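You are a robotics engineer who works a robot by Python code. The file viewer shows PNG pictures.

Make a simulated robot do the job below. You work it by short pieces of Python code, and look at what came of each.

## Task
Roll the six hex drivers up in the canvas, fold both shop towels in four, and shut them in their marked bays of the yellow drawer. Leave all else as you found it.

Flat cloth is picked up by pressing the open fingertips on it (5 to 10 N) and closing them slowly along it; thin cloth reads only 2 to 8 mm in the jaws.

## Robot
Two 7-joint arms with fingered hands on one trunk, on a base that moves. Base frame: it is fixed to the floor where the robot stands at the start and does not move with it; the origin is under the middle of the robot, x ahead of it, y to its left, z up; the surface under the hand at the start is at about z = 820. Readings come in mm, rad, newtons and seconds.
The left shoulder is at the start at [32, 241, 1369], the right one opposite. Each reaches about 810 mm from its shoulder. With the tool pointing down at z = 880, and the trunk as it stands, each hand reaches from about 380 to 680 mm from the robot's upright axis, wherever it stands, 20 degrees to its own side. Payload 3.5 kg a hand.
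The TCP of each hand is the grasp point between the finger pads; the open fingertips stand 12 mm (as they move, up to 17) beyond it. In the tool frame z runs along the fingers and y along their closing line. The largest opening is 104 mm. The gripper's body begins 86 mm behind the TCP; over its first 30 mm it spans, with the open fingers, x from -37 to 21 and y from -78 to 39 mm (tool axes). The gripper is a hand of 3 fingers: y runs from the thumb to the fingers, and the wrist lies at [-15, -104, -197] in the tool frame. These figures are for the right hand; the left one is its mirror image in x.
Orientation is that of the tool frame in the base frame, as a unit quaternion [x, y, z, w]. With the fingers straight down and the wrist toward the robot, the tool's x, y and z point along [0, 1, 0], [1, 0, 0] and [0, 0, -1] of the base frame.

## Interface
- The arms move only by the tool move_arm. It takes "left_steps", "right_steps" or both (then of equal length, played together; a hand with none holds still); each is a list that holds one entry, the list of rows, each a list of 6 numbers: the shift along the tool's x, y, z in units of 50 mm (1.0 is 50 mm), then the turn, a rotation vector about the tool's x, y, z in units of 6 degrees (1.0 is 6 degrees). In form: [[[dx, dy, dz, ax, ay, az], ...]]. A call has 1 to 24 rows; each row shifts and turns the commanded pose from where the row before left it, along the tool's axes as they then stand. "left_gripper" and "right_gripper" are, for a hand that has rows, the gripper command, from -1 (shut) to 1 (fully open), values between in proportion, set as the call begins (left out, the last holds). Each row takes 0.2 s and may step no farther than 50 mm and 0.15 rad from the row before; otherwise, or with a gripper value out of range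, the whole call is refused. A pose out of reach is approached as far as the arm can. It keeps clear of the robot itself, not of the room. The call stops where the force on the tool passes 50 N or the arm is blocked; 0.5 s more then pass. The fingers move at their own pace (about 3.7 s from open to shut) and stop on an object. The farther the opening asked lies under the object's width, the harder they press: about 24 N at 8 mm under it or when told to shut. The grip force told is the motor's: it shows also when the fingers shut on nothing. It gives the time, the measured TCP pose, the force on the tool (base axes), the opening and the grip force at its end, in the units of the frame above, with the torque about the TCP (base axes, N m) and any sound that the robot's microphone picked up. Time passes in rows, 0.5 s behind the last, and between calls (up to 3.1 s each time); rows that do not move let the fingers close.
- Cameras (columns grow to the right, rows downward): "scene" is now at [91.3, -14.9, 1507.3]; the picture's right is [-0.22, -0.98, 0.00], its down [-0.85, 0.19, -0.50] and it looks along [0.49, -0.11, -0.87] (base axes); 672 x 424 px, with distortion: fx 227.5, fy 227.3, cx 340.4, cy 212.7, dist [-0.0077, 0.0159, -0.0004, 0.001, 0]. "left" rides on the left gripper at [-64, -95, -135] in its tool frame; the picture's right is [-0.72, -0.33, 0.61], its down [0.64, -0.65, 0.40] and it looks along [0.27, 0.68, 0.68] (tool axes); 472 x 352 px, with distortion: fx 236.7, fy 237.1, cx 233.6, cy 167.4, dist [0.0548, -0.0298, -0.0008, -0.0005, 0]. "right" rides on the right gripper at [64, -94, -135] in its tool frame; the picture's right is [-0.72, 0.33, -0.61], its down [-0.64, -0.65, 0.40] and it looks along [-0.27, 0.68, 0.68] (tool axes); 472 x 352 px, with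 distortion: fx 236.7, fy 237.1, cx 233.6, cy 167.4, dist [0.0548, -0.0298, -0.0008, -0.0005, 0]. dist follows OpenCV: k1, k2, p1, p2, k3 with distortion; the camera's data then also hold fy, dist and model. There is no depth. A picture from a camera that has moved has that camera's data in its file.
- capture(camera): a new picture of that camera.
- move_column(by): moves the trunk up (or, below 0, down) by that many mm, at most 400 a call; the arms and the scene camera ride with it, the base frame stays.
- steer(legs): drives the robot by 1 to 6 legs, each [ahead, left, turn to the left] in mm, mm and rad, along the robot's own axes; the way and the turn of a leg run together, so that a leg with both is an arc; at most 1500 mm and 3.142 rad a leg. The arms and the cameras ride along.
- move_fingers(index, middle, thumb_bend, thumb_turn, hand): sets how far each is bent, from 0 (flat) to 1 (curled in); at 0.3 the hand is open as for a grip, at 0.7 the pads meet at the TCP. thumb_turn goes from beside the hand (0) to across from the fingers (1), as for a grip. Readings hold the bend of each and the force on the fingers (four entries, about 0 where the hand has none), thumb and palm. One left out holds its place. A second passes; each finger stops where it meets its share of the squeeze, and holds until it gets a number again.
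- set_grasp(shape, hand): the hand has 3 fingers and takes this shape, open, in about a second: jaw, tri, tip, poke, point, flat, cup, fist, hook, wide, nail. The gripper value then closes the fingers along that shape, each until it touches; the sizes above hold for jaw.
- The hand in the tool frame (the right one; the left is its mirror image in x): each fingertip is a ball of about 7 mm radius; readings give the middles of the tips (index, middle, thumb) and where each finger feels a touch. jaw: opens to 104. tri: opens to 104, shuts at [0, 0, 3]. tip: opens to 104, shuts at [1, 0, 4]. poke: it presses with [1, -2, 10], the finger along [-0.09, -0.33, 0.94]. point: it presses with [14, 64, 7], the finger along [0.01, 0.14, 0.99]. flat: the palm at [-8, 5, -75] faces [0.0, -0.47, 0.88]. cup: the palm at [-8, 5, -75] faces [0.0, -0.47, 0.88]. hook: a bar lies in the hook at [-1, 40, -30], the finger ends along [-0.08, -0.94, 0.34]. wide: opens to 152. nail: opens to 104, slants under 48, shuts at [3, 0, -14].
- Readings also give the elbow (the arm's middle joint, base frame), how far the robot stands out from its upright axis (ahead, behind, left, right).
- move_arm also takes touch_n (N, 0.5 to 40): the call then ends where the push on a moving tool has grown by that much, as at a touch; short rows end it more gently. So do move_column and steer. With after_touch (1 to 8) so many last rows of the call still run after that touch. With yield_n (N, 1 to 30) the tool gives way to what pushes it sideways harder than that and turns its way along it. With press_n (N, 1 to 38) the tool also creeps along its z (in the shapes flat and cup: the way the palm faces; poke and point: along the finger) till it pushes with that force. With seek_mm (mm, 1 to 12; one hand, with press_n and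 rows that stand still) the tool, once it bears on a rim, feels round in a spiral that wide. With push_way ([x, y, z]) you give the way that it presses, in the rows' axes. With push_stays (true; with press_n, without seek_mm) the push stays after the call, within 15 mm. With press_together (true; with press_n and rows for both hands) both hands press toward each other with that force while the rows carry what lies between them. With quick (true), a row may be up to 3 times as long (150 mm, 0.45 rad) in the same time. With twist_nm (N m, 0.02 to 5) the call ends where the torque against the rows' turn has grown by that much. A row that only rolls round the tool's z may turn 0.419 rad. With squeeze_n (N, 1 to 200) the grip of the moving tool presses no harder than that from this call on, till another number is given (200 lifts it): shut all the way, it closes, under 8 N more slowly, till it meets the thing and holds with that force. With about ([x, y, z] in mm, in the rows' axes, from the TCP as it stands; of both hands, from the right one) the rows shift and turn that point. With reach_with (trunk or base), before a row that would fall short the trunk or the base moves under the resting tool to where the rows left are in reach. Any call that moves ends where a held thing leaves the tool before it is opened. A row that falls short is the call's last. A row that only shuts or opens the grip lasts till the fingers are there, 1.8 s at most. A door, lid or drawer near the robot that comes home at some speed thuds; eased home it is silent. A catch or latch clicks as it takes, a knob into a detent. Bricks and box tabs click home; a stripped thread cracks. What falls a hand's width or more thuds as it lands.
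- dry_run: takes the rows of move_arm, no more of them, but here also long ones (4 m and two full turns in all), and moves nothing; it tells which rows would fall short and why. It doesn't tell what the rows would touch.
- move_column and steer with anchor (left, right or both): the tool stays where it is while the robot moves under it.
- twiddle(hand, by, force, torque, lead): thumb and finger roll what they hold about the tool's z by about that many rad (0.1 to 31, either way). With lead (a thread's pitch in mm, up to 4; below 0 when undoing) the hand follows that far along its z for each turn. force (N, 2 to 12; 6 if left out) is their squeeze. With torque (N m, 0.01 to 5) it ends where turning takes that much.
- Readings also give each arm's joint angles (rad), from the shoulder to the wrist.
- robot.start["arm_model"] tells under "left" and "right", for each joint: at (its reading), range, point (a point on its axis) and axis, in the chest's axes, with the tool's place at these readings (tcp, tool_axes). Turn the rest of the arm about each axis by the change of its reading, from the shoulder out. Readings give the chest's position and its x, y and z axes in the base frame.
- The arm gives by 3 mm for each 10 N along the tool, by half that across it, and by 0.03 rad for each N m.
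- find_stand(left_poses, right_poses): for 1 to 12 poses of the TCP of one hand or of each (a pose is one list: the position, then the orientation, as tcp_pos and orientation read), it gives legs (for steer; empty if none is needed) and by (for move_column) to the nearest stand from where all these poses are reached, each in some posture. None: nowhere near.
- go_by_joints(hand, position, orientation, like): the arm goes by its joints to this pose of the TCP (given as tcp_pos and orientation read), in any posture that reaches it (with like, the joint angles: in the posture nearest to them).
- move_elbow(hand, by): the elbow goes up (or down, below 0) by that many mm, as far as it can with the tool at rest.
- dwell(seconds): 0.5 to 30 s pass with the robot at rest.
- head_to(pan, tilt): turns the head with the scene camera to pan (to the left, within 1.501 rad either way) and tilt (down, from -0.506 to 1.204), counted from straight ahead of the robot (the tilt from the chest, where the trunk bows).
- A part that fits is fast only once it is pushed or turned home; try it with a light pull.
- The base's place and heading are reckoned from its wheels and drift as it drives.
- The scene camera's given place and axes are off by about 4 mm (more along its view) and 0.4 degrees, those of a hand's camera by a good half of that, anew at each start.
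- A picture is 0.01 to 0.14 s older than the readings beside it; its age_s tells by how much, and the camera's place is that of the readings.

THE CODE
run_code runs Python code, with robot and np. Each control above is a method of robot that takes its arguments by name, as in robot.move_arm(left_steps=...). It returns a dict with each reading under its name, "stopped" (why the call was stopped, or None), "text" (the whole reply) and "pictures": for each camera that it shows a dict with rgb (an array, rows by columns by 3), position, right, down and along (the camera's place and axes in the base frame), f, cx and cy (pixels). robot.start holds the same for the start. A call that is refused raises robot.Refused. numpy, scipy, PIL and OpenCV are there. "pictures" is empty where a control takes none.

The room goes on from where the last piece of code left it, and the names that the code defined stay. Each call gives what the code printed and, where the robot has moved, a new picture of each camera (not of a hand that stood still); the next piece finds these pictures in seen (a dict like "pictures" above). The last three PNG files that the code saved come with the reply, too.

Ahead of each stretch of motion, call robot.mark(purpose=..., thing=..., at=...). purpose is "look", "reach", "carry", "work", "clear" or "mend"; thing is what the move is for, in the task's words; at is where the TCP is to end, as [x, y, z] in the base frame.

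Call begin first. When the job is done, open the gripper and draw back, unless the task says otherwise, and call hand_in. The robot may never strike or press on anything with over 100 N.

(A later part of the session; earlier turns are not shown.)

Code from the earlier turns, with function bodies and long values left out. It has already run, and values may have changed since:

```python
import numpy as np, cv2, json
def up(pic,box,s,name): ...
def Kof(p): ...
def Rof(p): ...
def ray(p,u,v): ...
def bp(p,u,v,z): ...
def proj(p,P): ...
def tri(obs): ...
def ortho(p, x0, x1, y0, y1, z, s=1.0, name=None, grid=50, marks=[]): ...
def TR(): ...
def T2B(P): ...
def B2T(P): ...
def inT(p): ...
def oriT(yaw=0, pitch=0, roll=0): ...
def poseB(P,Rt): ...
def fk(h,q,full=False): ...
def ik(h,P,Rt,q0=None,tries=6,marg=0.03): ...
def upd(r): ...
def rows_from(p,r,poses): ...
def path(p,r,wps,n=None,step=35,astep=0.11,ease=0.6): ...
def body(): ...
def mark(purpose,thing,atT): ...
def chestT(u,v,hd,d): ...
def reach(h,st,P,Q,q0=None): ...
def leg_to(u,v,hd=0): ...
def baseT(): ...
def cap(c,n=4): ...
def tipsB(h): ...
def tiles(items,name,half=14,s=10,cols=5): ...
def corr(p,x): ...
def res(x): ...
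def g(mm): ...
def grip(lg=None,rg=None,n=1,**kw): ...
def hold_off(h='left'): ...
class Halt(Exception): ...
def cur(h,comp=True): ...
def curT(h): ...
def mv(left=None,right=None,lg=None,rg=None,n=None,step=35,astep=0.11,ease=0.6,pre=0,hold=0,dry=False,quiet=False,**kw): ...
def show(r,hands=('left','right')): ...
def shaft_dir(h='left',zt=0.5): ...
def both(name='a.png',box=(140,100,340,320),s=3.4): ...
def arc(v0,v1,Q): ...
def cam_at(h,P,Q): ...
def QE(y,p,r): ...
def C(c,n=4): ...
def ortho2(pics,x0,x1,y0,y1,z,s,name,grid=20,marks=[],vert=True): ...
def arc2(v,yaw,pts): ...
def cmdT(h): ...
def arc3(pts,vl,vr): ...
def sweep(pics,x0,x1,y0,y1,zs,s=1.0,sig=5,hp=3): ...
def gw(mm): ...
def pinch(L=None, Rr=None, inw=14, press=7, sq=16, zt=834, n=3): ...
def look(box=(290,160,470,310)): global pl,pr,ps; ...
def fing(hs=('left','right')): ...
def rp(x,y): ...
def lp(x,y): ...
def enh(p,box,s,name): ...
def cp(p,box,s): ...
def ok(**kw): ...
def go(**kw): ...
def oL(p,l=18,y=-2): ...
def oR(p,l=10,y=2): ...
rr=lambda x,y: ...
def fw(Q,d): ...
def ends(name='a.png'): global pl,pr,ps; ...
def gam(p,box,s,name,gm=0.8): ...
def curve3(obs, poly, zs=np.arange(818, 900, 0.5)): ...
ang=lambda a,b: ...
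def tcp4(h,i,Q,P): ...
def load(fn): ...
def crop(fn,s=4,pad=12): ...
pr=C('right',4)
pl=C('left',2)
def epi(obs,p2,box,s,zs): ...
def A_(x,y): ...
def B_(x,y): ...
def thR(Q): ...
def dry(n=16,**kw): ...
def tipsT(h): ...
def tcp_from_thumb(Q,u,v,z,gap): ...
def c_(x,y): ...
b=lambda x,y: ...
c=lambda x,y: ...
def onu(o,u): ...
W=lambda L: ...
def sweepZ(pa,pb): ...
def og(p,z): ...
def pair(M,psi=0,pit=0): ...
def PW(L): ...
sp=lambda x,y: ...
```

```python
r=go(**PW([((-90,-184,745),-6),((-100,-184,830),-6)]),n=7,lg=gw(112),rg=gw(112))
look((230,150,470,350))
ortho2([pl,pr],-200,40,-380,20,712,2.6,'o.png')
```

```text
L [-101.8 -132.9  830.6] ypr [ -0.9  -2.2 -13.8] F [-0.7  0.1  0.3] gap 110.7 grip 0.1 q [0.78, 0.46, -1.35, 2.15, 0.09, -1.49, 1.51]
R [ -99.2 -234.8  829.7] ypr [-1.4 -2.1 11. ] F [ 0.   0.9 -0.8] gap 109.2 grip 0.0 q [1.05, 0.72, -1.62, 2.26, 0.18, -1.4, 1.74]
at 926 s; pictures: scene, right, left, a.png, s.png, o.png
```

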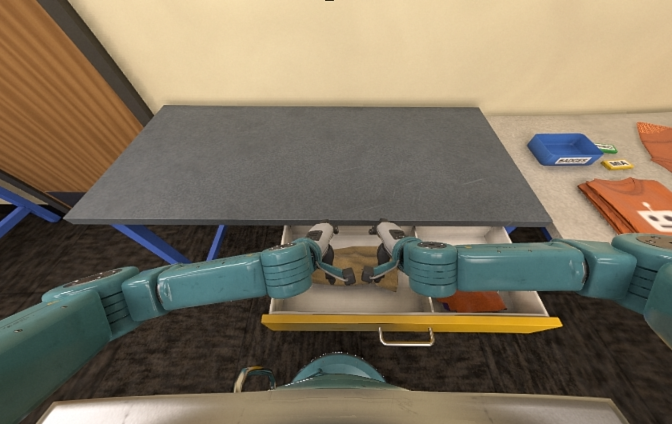

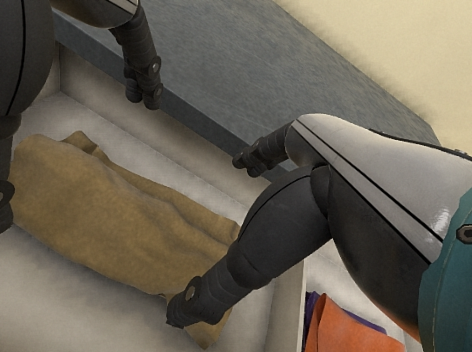

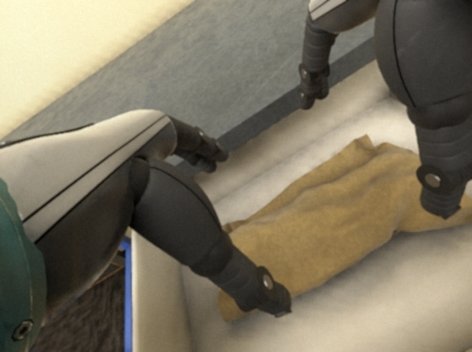

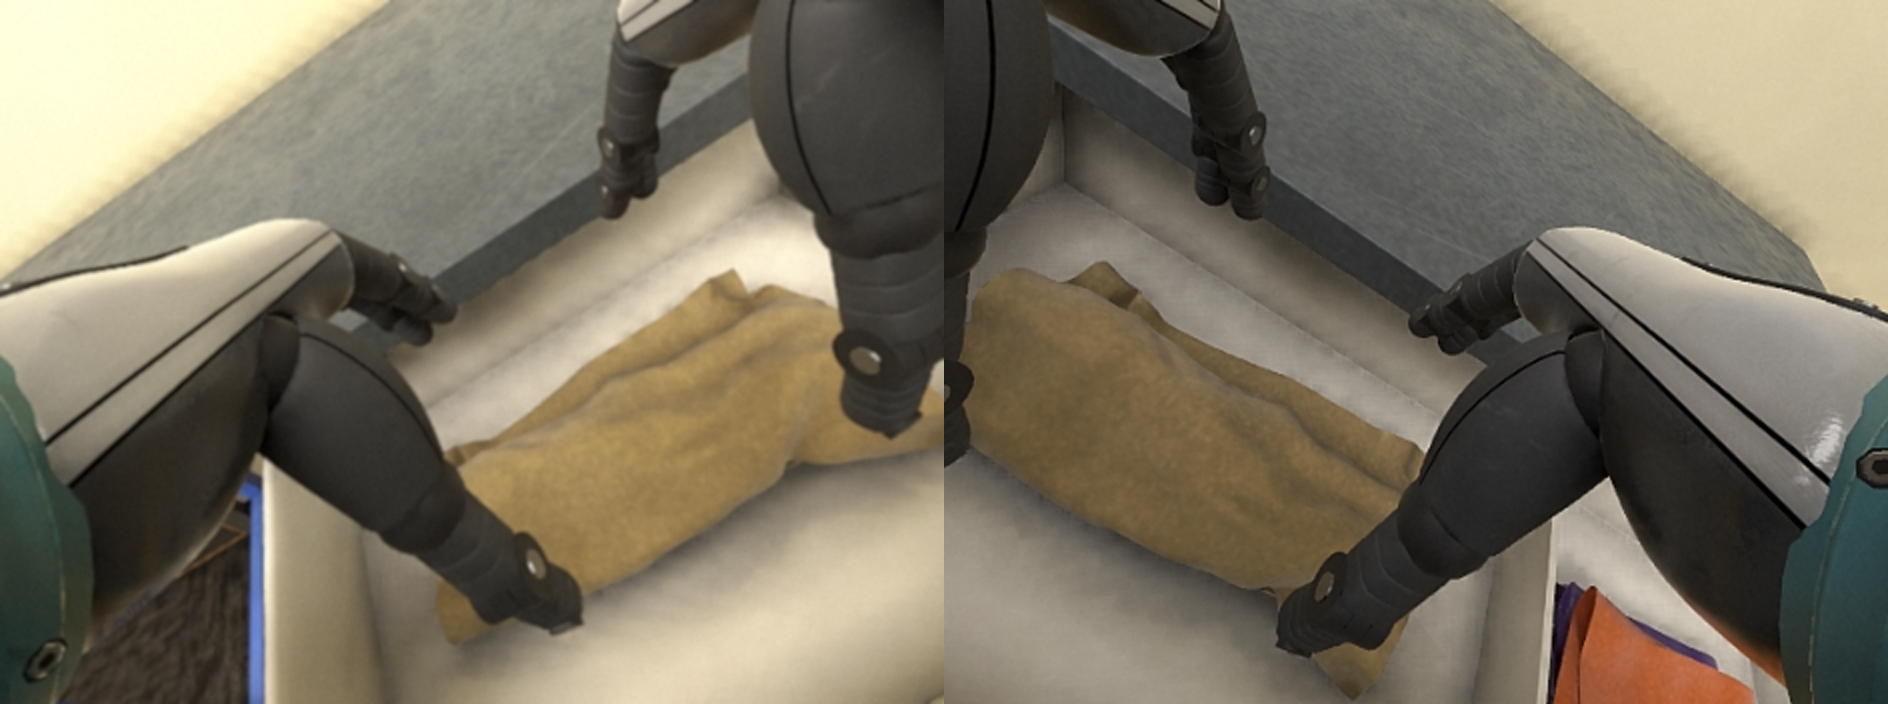

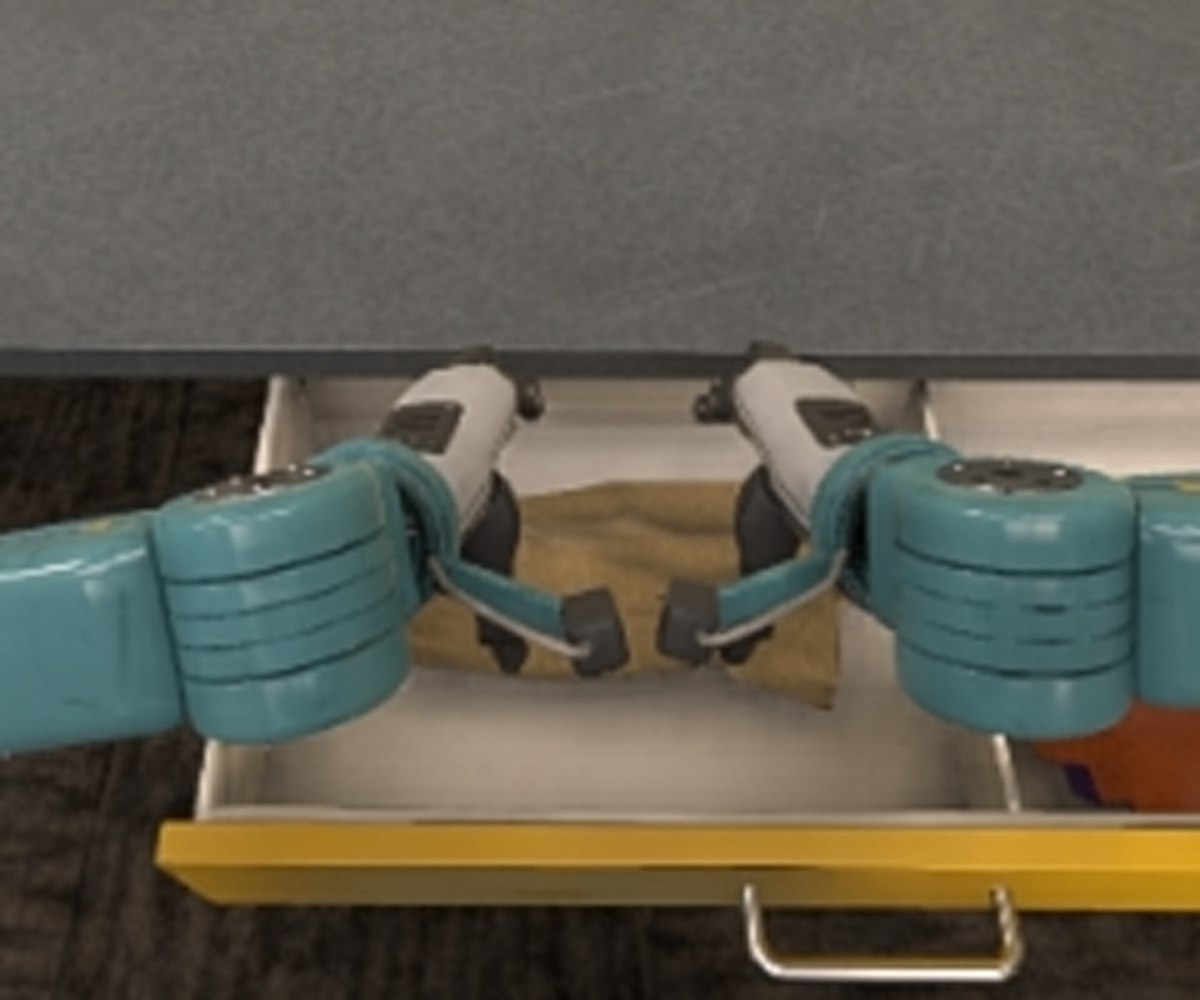

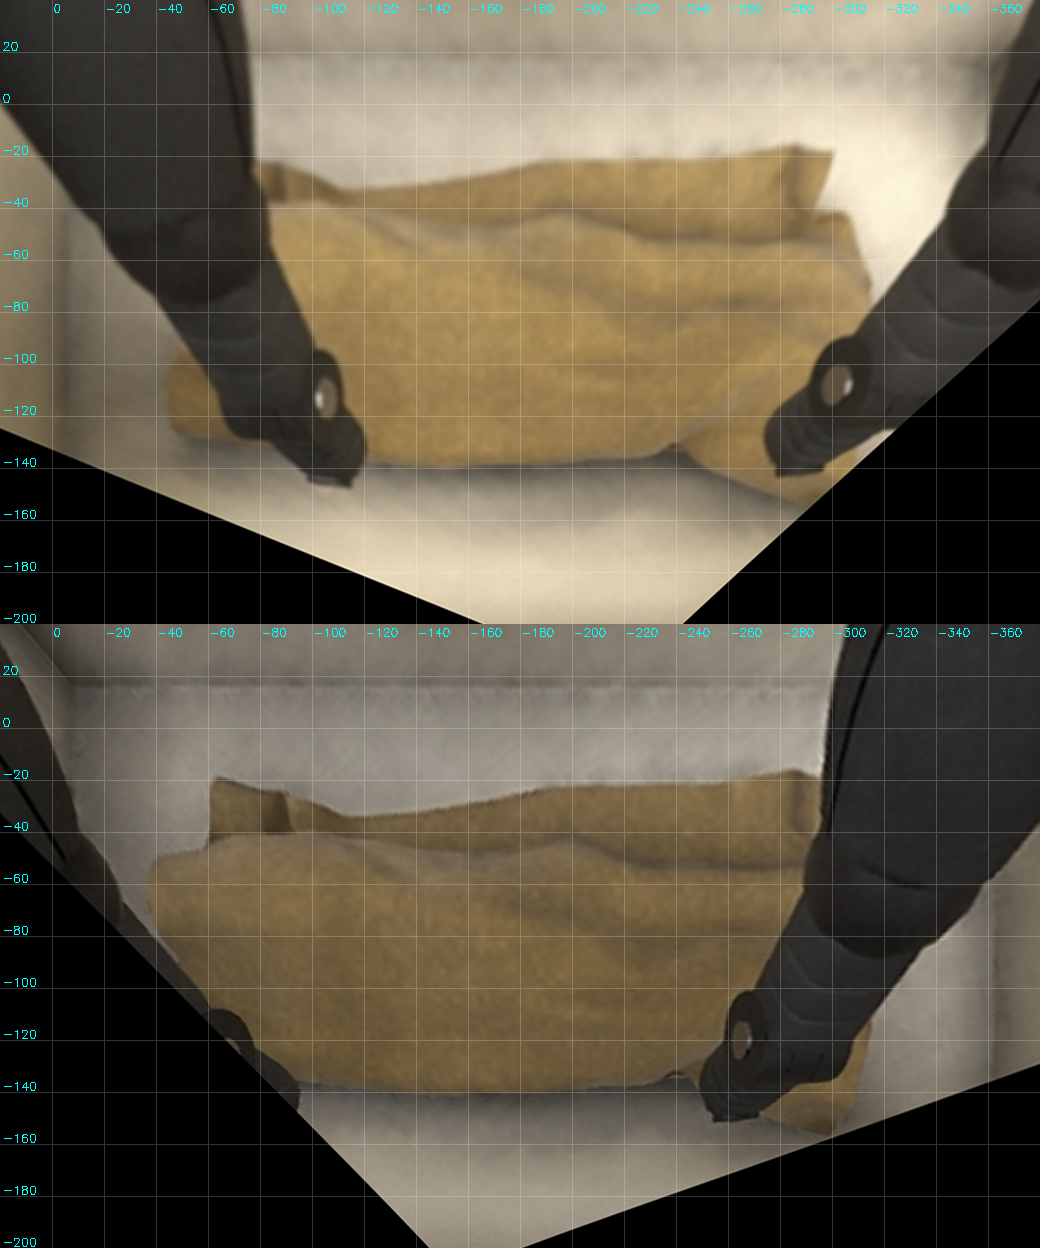

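```python
import linecache,re
ks=sorted([k for k in linecache.cache if re.fullmatch(r'code\d+',k)],key=lambda k:int(k[4:]))
print(len(ks))
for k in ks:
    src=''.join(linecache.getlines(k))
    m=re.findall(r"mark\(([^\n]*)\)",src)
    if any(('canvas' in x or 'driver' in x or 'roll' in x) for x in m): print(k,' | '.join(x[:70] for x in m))
```

```text
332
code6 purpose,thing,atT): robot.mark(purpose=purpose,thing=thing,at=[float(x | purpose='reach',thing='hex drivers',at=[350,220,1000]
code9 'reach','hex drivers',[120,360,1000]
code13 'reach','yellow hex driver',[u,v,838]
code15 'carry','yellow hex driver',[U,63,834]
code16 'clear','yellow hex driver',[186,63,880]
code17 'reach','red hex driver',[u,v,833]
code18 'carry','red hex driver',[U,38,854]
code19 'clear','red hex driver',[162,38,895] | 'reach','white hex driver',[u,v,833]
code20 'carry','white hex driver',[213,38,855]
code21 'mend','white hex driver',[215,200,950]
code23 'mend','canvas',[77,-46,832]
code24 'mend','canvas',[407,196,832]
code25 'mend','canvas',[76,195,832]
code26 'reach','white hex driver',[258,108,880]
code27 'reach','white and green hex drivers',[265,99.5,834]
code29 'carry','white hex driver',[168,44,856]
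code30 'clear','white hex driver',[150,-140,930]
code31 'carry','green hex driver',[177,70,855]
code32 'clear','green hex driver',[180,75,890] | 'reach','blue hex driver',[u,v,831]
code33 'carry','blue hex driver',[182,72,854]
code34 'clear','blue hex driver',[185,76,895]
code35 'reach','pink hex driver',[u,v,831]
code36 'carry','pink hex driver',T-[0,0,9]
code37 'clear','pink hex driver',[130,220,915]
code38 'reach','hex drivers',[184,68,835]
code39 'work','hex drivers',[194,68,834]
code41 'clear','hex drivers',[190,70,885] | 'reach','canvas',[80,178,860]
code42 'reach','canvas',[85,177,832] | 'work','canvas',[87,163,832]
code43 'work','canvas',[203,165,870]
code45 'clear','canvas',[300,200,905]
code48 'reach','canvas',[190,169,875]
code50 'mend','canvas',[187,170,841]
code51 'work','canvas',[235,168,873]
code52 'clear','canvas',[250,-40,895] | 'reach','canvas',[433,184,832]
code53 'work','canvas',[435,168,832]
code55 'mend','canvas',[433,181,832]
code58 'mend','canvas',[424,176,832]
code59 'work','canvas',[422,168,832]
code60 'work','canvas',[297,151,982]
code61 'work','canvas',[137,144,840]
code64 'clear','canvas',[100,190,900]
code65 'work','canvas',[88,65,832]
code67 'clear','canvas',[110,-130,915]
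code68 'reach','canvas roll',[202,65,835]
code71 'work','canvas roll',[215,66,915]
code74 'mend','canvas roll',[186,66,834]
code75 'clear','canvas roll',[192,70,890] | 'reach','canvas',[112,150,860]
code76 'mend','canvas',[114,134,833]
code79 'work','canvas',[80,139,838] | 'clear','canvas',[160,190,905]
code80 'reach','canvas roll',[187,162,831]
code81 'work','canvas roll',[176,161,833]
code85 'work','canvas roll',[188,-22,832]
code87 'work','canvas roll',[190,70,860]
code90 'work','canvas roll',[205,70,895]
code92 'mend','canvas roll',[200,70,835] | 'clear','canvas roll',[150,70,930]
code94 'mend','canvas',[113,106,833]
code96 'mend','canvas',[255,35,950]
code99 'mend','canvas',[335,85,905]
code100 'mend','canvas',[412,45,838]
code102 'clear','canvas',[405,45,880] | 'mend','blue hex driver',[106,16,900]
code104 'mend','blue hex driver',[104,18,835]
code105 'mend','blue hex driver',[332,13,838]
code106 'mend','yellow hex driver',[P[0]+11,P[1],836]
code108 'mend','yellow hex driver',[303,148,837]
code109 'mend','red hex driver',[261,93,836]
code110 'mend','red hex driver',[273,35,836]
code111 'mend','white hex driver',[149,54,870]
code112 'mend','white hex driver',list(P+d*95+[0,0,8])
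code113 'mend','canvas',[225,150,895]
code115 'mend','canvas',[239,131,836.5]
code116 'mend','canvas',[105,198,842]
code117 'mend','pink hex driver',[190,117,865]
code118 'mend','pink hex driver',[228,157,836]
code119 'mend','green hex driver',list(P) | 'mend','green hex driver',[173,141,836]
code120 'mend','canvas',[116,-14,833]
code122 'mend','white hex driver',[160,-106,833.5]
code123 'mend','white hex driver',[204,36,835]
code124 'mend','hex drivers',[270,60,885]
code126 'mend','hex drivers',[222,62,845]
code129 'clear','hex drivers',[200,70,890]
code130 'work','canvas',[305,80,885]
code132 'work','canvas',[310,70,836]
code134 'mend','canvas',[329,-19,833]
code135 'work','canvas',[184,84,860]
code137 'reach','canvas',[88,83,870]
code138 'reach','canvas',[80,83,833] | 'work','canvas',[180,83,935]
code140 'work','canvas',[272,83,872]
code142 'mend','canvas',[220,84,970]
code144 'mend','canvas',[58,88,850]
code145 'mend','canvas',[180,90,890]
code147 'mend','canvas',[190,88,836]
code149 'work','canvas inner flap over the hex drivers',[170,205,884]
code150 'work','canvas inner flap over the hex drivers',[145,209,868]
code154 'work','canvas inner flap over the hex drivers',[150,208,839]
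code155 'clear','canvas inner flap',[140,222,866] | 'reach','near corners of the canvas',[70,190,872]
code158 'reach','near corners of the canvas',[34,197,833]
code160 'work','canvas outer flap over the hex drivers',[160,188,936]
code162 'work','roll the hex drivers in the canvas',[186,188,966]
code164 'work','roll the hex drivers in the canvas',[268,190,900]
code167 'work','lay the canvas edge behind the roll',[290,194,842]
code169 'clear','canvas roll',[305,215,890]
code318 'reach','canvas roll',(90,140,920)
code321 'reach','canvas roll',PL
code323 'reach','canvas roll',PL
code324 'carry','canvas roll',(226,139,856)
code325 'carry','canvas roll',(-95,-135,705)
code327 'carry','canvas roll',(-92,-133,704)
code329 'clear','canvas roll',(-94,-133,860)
at 926 s; pictures: none, as the robot has not moved
```

```python
pl=C('left',6); pr=C('right',6); ps=C('scene',6)
gam(pl,(330,150,472,270),8,'b.png',0.8)
gam(pr,(100,230,240,352),8,'c.png',0.8)
gam(pr,(0,115,250,330),4.5,'d.png',0.8)
```

```text
at 926 s; pictures: b.png, c.png, d.png
```

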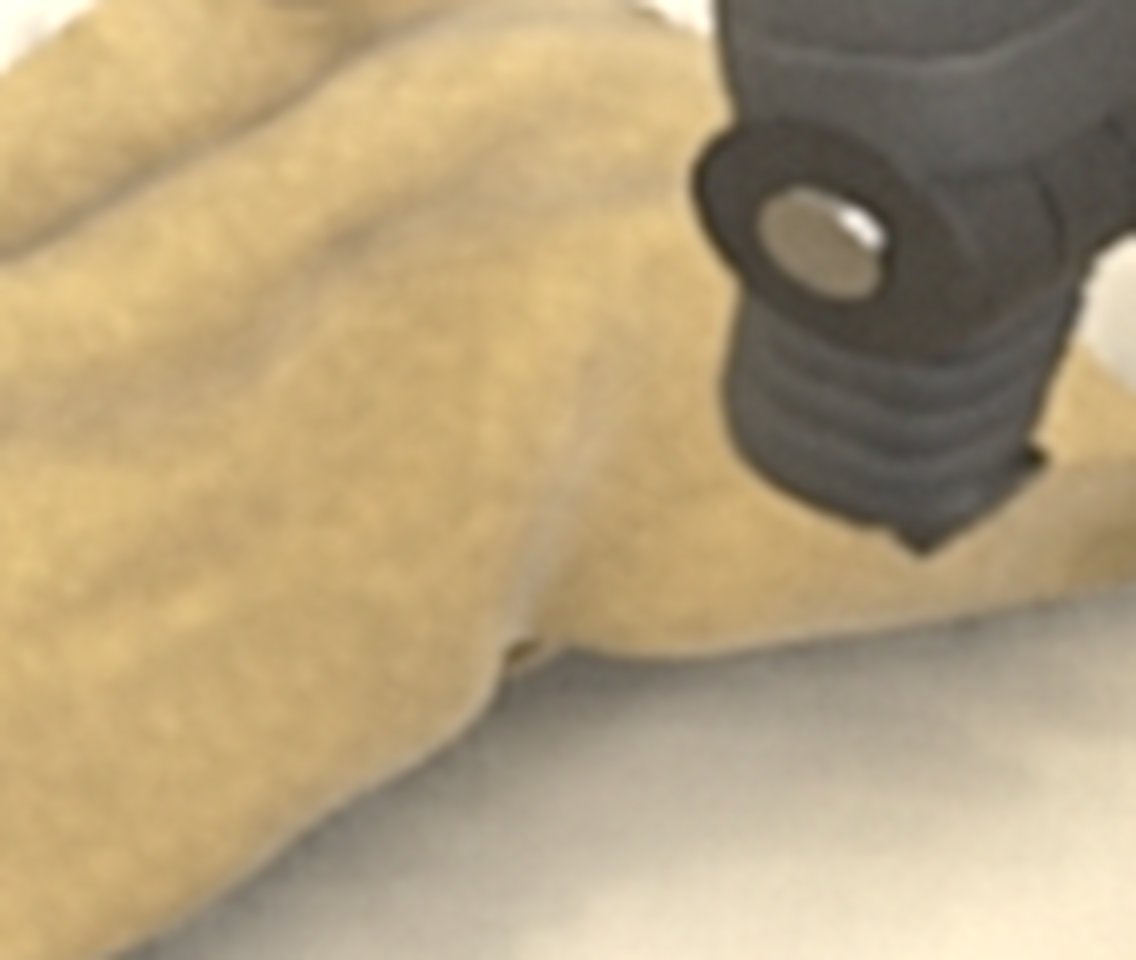

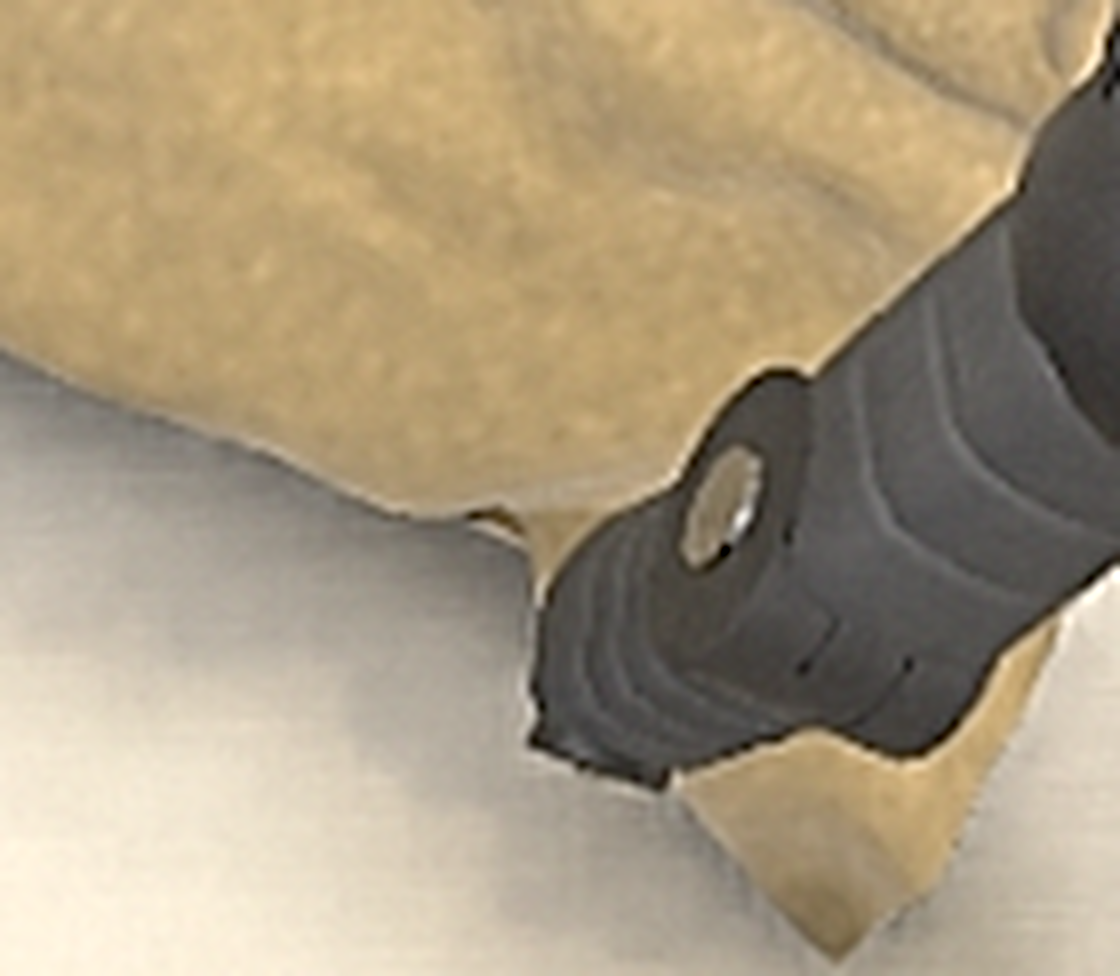

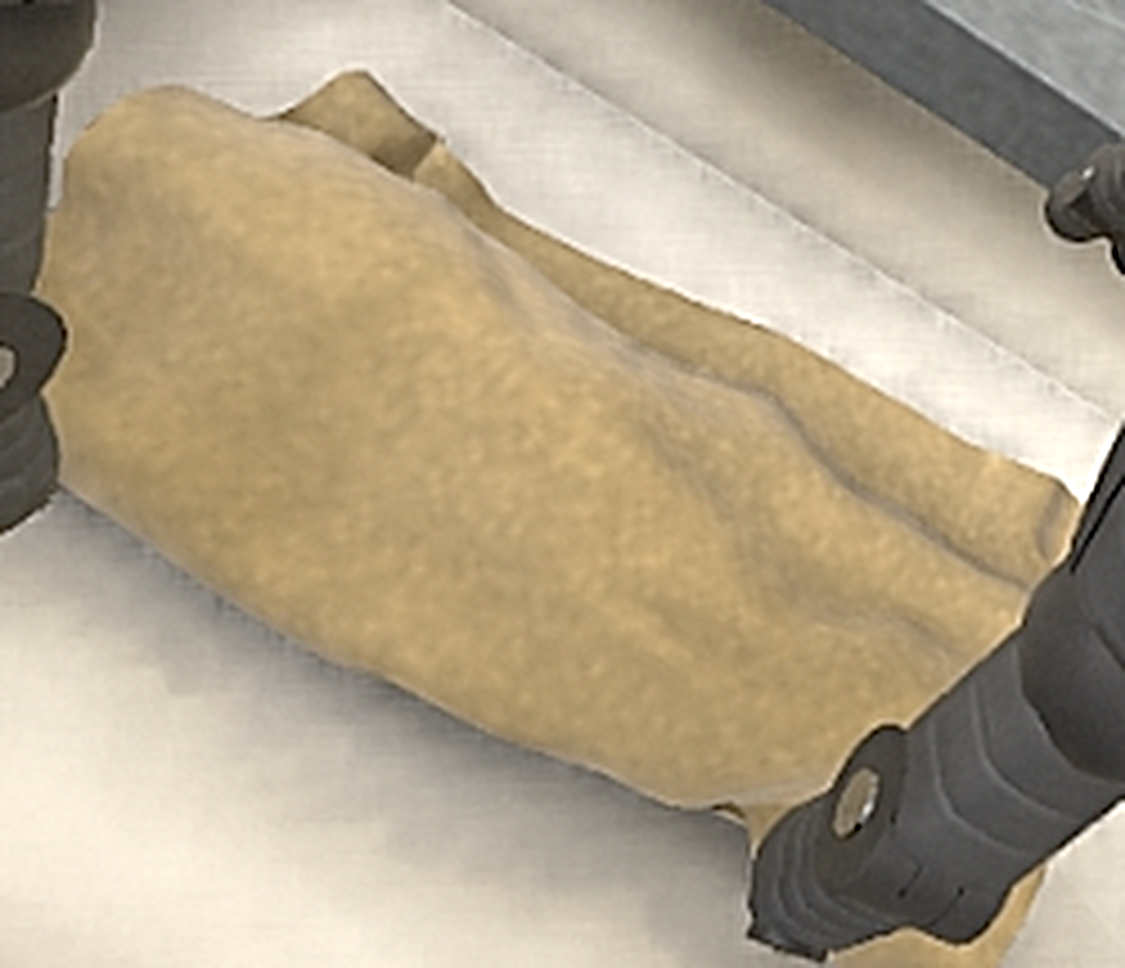

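```python
zs=np.arange(684,760,1.5); s=1.5
def og(p,z):
    im=np.array(ortho(p,-170,10,-330,-20,z,s,None,grid=0)).astype(np.float32); g=im.mean(2)
    g=cv2.GaussianBlur(g,(0,0),0.9); g=g-cv2.GaussianBlur(g,(0,0),4); return g,(im[...,0]-im[...,2]>35)
def sweepZ(pa,pb):
    C_=[]
    for z in zs:
        a,ma=og(pa,z); b_,mb=og(pb,z); G=lambda x:cv2.GaussianBlur(x,(0,0),8)
        m=cv2.erode((ma&mb).astype(np.uint8),np.ones((11,11))).astype(np.float32)
        C_.append(G(a*b_*m)/np.sqrt(G(a*a*m)*G(b_*b_*m)+1e-3))
    C_=np.array(C_); return zs[C_.argmax(0)],C_.max(0)
Z,Q_=sweepZ(pl,pr)
for u in range(-10,-150,-8):
    print('%4d'%u,' '.join(('%3d'%(Z[int((10-u)*s),int((-20-v)*s)]-690) if Q_[int((10-u)*s),int((-20-v)*s)]>0.4 else '  .') for v in range(-80,-300,-10)))
print('    ',' '.join('%3d'%(-v) for v in range(-80,-300,-10)))
gam(pl,(200,110,472,330),4.2,'b.png',1.5)
```

```text
-10   3   6   .   .   .   .   0   1   4   4   7  12  12  15  16  16  10  15  10  12   7  -3
 -18   9  15  16  10   .   .   9  12   6  10  13  19  15  21  16  19  24  21  12  10   6  -4
 -26  15  16  22  21  24  25  19  12  10   9  13  13  15  39  40  42   6   7  15   9   3   0
 -34   .  31  31  25  36  36  33  13  12  10   9  13  15  54  54  51   9   9  12   9   3   0
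 -42  -4  37  49  55  39  46  46  16  54  54  21  61  67  66  66  64  58  12  12   9   4   3
 -50   .  45  55  61  43  54  46  34  58  58  30  67  67  69  69  67  64  19  19  15  12  10
 -58   .  55  60  61  64  54  54  46  43   .  42  40  39  37  69  25  27  27  25  25  22  18
 -66  -6  63  63  66  61  54  57  57  51   .  51  48  46  40  39  36  33  31  31  30  25  25
 -74   .  67   .   .  66  60  60  58  58  54  58  67  46  40  40  36  34  31  28  31  28  25
 -82   .  39  49  49  52  63  64  64  69  54  55  49  48  45  40  36  36  36  34  33  33   .
 -90   .  49  54  55  52  49  55  57  57  57  58  52  52  45  42  40  42  45  43  40  33   .
 -98   .   .   .   .  52  51  52  54  54  55  55  52  49  48  45  40  69  49  45  43   .   .
-106   .   .   .   .   .  51  46  48  51  49  52  52  48  49  46  42  45  49  49   .   .   .
-114   .   .   .   .   .   .  45  48  48  48  51  51  51  51  45  45  43  39  34   .   .   .
-122   .   .   .   .   .  33  36  34  37  39  45  45  58  55  43  43  43  40  39   .   .   .
-130   .   .   .   .  -4  33  34  33  34  34  37  40  69  69  36  39  43  43   .   .   .   .
-138   .   .   .   .   0  28  28  33  34  37  34  39  34  31  37  39  46   .   .   .   .   .
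-146   .   .   .   .   .  28  31  33  36  40  34  69  34  34   .   .   .   .   .   .   .   .
      80  90 100 110 120 130 140 150 160 170 180 190 200 210 220 230 240 250 260 270 280 290
at 926 s; pictures: b.png
```

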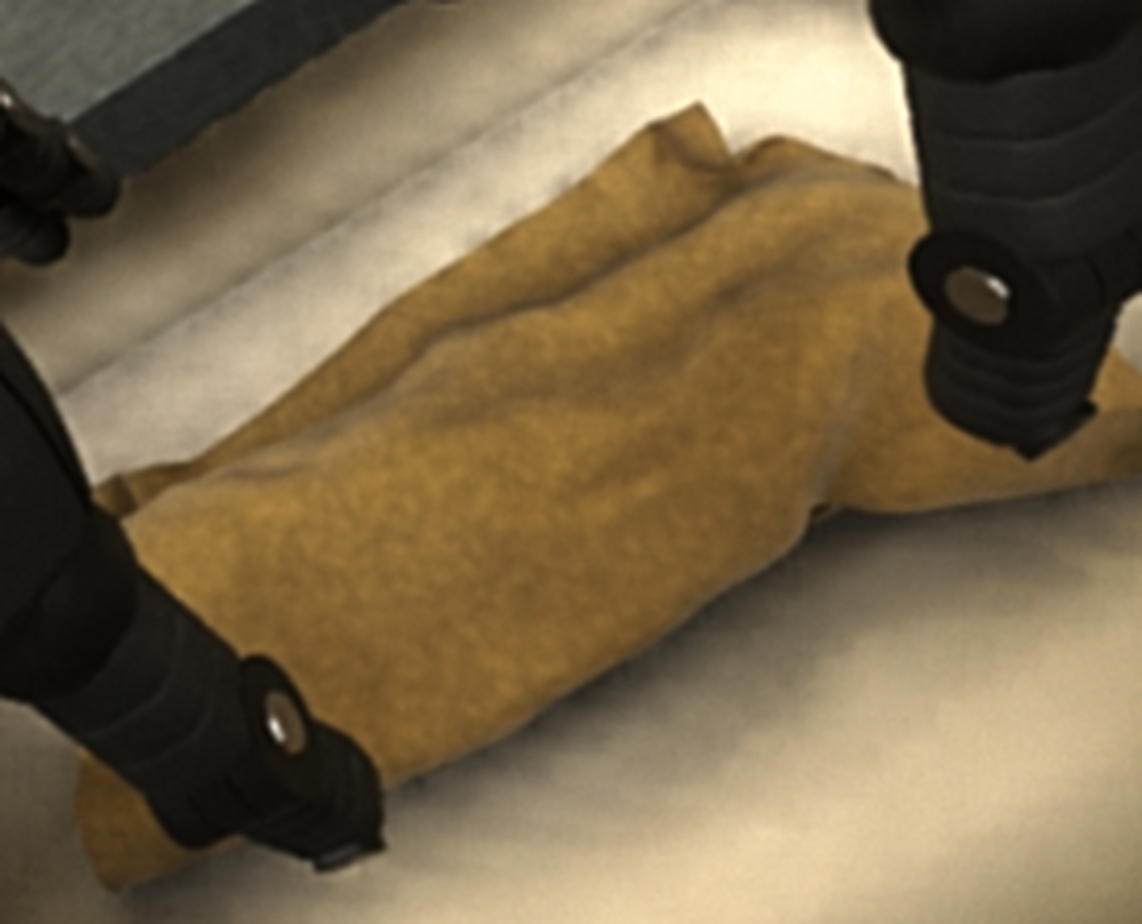

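```python
k=1200/240; sp=lambda x,y:(ps,230+x/k,150+y/k)
for nm,x,y,z in [('panel top front',500,865,778),('panel top front r',1150,868,778),('panel top back',500,823,778)]: print(nm,bp(*sp(x,y),z).round())
vp=-425
for pit in (-30,-40,-50):
    Qp=oR(pit,5,0)
    WR=[((-190,-360,850),oR(pit*0.4,8,0)),((-282,vp,815),oR(pit*0.85,5,0)),((-280,vp,750),Qp)]
    WL=[((-110,-80,875),oL(-8,10,0)),((-115,-20,900),oL(-15,6,0)),((-115,0,905),oL(-18,5,0))]
    print(pit); dry(left=WL,right=WR,n=12)
    dry(right=WR+[((5,vp,750),Qp)],n=24)
    e,q=reach('right',(-496,-145,0,170),(-280,vp,750),Qp); print(np.round(e,1),np.round(q,2))
```

```text
panel top front [-248. -128.  778.]
panel top front r [-250. -420.  778.]
panel top back [-230. -127.  778.]
-30
left hand would fall short: row 10, 11, 12 (row 10: joint 4 at its end (1 is at the shoulder); short by 14.0 mm and 0.017 rad; the last pose is in reach with the trunk moved by 50.0 mm; with reach_with the robot looks for a place from which the rows are in reach)
right hand would fall short: row 4, 5, 6, 7, 8, 9 (row 4: joint 4 at its end (1 is at the shoulder); short by 18.0 mm and 0.017 rad; another posture of the arm reaches the last pose; with reach_with the robot looks for a place from which the rows are in reach)
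right hand would fall short: row 5, 6, 7, 8, 9, 10 (row 5: joint 4 at its end (1 is at the shoulder); short by 24.0 mm and 0.035 rad; another posture of the arm reaches the last pose; with reach_with the robot looks for a place from which the rows are in reach)
0.0 [-0.3  1.2 -1.2  2.1 -1.4 -1.2  2.3]
-40
left hand would fall short: row 10, 11, 12 (row 10: joint 4 at its end (1 is at the shoulder); short by 14.0 mm and 0.017 rad; the last pose is in reach with the trunk moved by 50.0 mm; with reach_with the robot looks for a place from which the rows are in reach)
right hand would fall short: row 4, 5, 6, 7, 8 (row 4: joint 4 at its end (1 is at the shoulder); short by 19.0 mm and 0.035 rad; another posture of the arm reaches the last pose; with reach_with the robot looks for a place from which the rows are in reach)
right hand would fall short: row 5, 6, 7, 8, 9, 10 (row 5: joint 4 at its end (1 is at the shoulder); short by 24.0 mm and 0.035 rad; another posture of the arm reaches the last pose; with reach_with the robot looks for a place from which the rows are in reach)
0.0 [-0.4  1.1 -1.2  1.9 -1.6 -1.3  2.4]
-50
left hand would fall short: row 10, 11, 12 (row 10: joint 4 at its end (1 is at the shoulder); short by 14.0 mm and 0.017 rad; the last pose is in reach with the trunk moved by 50.0 mm; with reach_with the robot looks for a place from which the rows are in reach)
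right hand would fall short: row 4, 5, 6, 7, 8 (row 4: joint 4 at its end (1 is at the shoulder); short by 21.0 mm and 0.035 rad; another posture of the arm reaches the last pose; with reach_with the robot looks for a place from which the rows are in reach)
right hand would fall short: row 5, 6, 7, 8, 9, 10 (row 5: joint 4 at its end (1 is at the shoulder); short by 25.0 mm and 0.052 rad; another posture of the arm reaches the last pose; with reach_with the robot looks for a place from which the rows are in reach)
0.0 [-0.4  1.  -1.1  1.8 -1.8 -1.4  2.5]
at 926 s; pictures: scene
```

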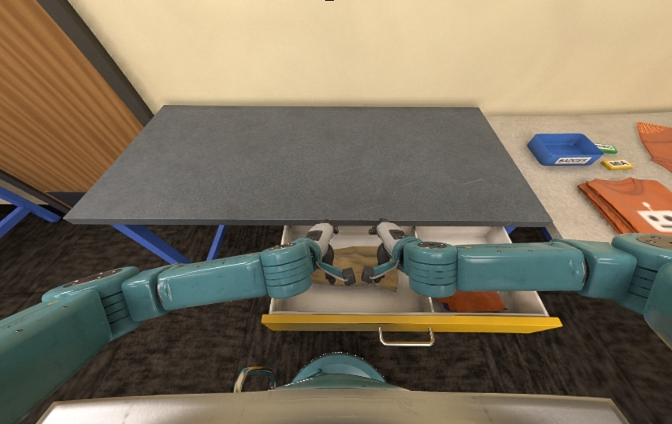

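```python
Qp=oR(-48,5,0)
WR=[((-135,-320,826),oR(-28,8,0)),((-205,-400,818),oR(-45,5,0)),((-275,vp,803),Qp),((-284,vp,775),Qp),((-278,vp,750),Qp)]
WL=[((-100,-100,845),oL(-15,12,0)),((-95,-30,865),oL(-35,6,0))]
dry(left=WL,right=WR,n=13)
dry(right=WR+[((5,vp,750),Qp)],n=24)
```

```text
every row is in reach
every row is in reach
at 926 s; pictures: scene
```

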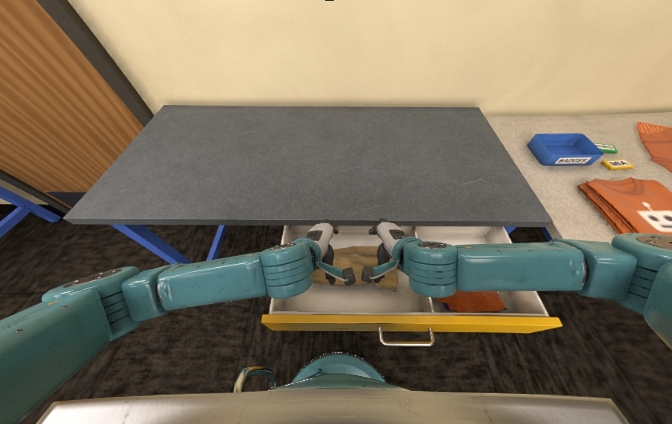

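```python
WR=[((-125,-310,842),oR(-26,8,0)),((-195,-395,834),oR(-46,5,0)),((-272,vp,812),oR(-50,5,0)),((-286,vp,778),Qp),((-278,vp,750),Qp)]
n=16
dry(left=WL,right=WR,n=n)
pp=path(*cur('right'),[(T2B(a),TR()*b_) for a,b_ in WR],n,35,0.11,0.6)
for i,(P,Q) in enumerate(pp):
    P=B2T(P); Q=TR().inv()*Q; gap=max(0,110-36*0.2*(i+1))
    pts=[(0,-(gap/2+7),3),(0,gap/2+7,3),(0,-(gap/2+25),-30),(0,-70,-70),(64,-94,-135)]
    X=P+Q.apply(pts)
    d=[np.hypot(max(-250-x[0],x[0]+220,0),max(x[2]-778,0)) for x in X]
    print(i,P.round(),round(gap),np.round(d))
```

```text
every row is in reach
0 [ -99. -244.  833.] 103 [ 78. 188.  87. 125. 190.]
1 [-101. -254.  836.] 96 [ 80. 185.  86. 121. 185.]
2 [-105. -266.  838.] 88 [ 81. 180.  84. 116. 179.]
3 [-110. -280.  840.] 81 [ 80. 173.  81. 110. 172.]
4 [-117. -295.  842.] 74 [ 77. 164.  76. 103. 162.]
5 [-127. -313.  842.] 67 [ 73. 153.  70.  94. 151.]
6 [-140. -337.  841.] 60 [ 65. 138.  62.  85. 141.]
7 [-159. -364.  839.] 52 [ 53. 119.  53.  74. 135.]
8 [-181. -387.  836.] 45 [ 40.  98.  47.  68. 136.]
9 [-207. -400.  832.] 38 [ 33.  78.  44.  76. 148.]
10 [-236. -412.  827.] 31 [ 30.  63.  52.  95. 169.]
11 [-260. -421.  819.] 24 [ 32.  53.  66. 114. 188.]
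12 [-275. -425.  809.] 16 [ 37.  42.  73. 125. 199.]
13 [-284. -425.  788.] 9 [ 40.  30.  77. 133. 204.]
14 [-285. -425.  768.] 2 [ 38.  27.  75. 134. 203.]
15 [-278. -425.  750.] 0 [ 30.  21.  67. 127. 195.]
at 926 s; pictures: scene
```

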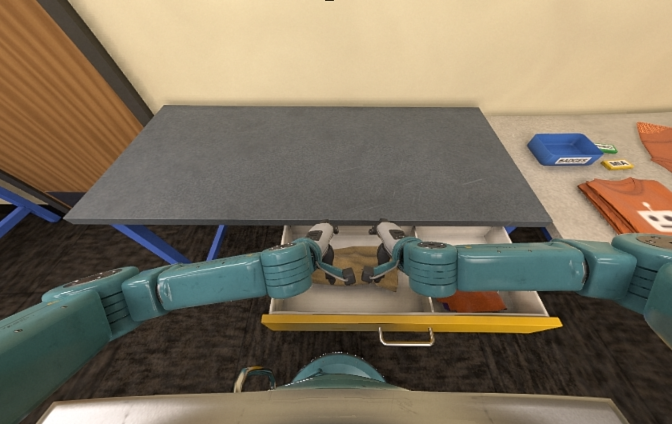

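```python
mark('reach','yellow drawer',(-278,vp,750))
r=go(left=WL,right=WR,n=16,rg=-1,squeeze_n=20)
print(tipsT('right'))
look((250,190,560,370))
ortho2([ps],-240,40,-640,20,712,1.8,'o.png')
```

```text
L [-95.2 -30.5 864.1] ypr [ -0.1 -35.1  -6.2] F [ 0.7  0.3 -2.4] gap 110.7 grip 0.1 q [0.67, 0.76, -1.59, 2.32, -0.73, -1.48, 1.66]
R [-277.4 -425.9  751.5] ypr [  0.6 -48.3   4.7] F [0.1 1.9 3.6] gap 45.8 grip 0.1 q [0.27, 1.01, -1.96, 1.8, -1.56, -1.75, 2.42]
[[-238.0, -419.0, 790.0], [-266.0, -437.0, 757.0], [-291.0, -424.0, 731.0]]
at 930 s; pictures: scene, right, left, a.png, s.png, o.png
```

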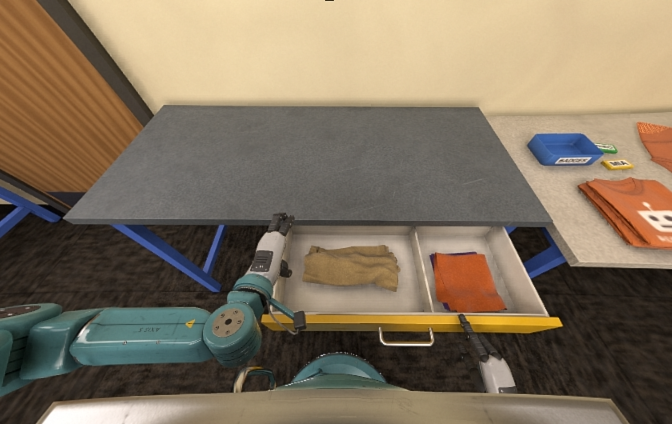

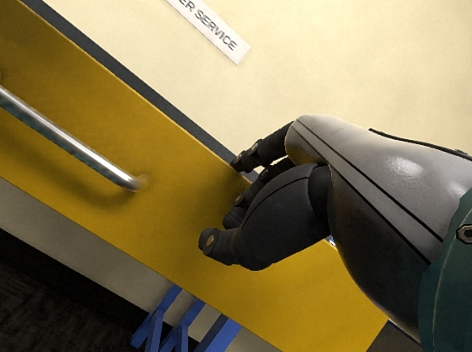

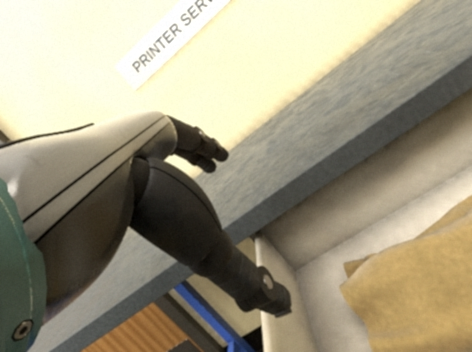

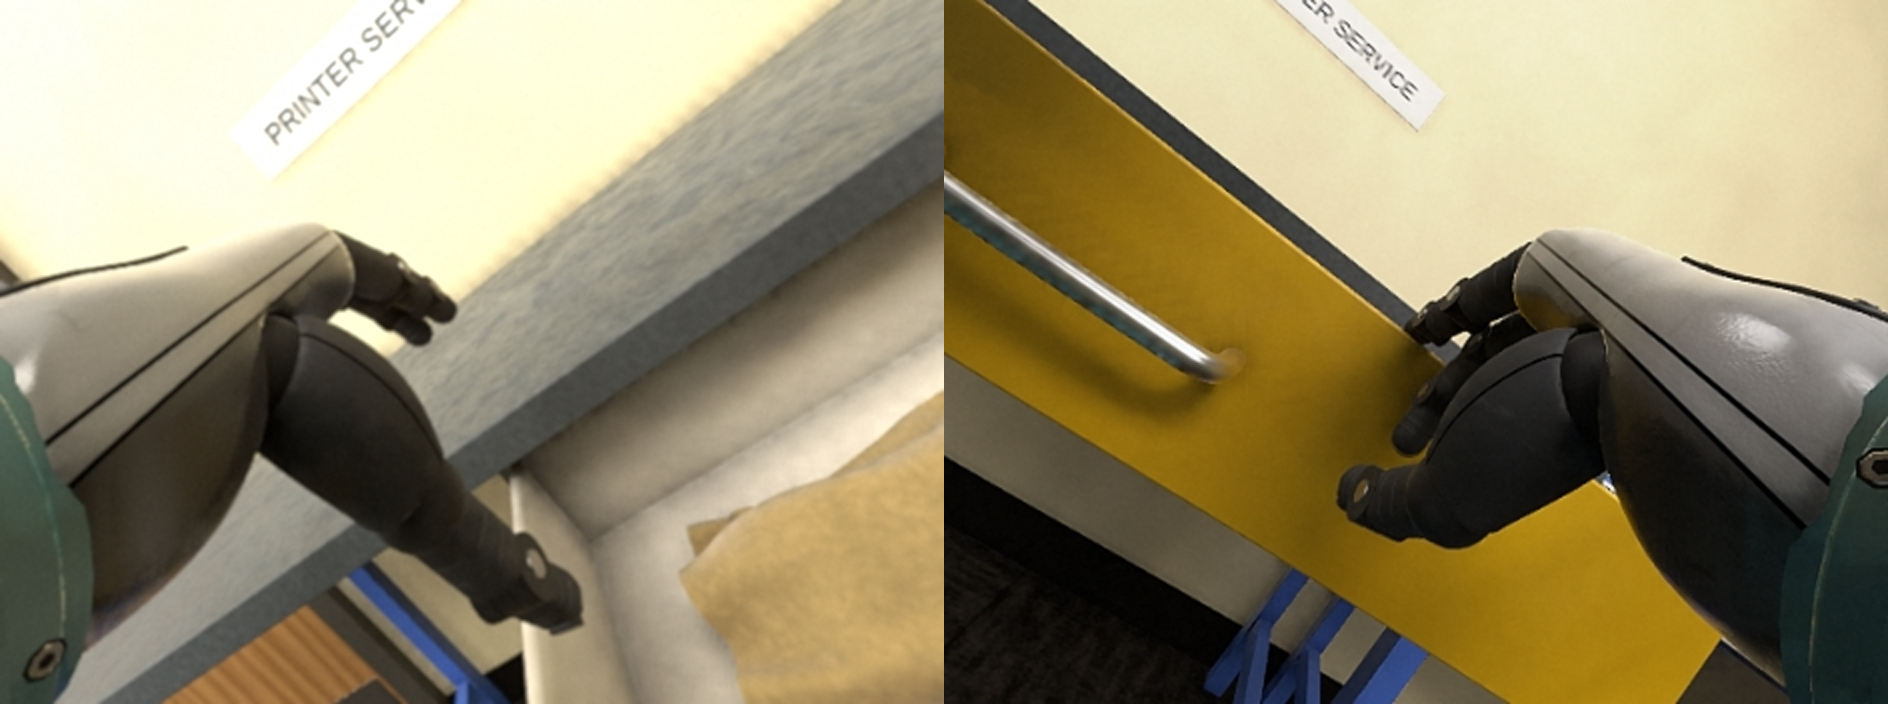

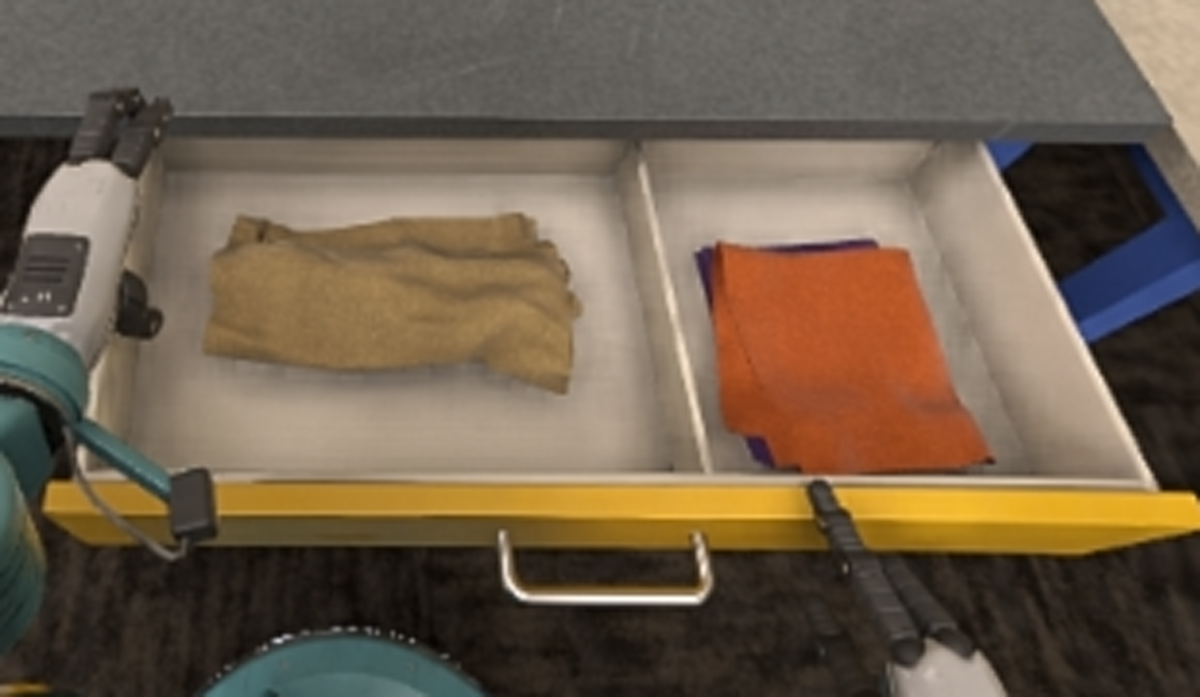

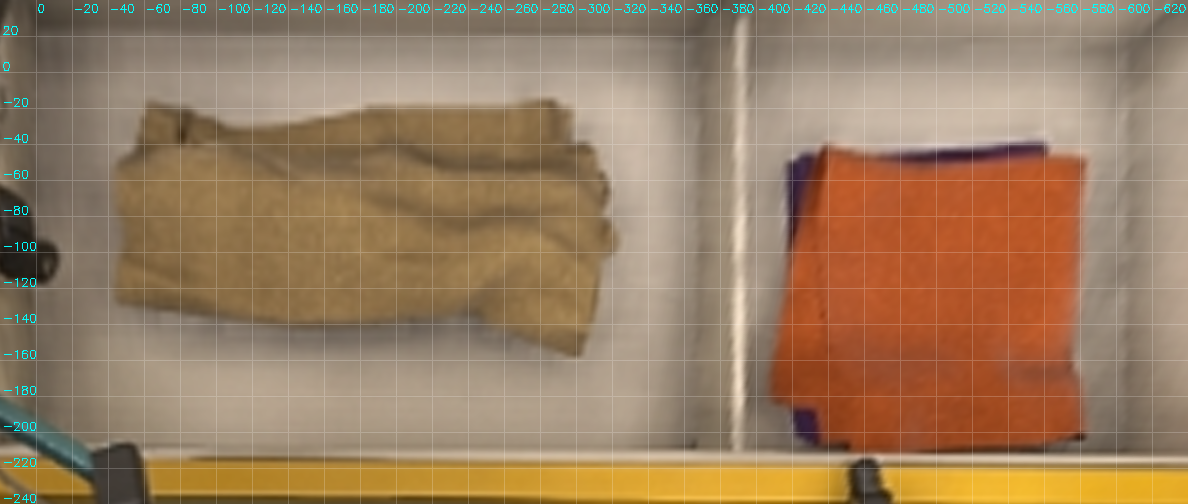

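```python
ps=C('scene',10); pl=C('left',6)
gam(ps,(296,232,412,302),10,'b.png',1.0)
gam(pl,(300,180,472,352),6,'c.png',1.2)
```

```text
at 934 s; pictures: b.png, c.png
```

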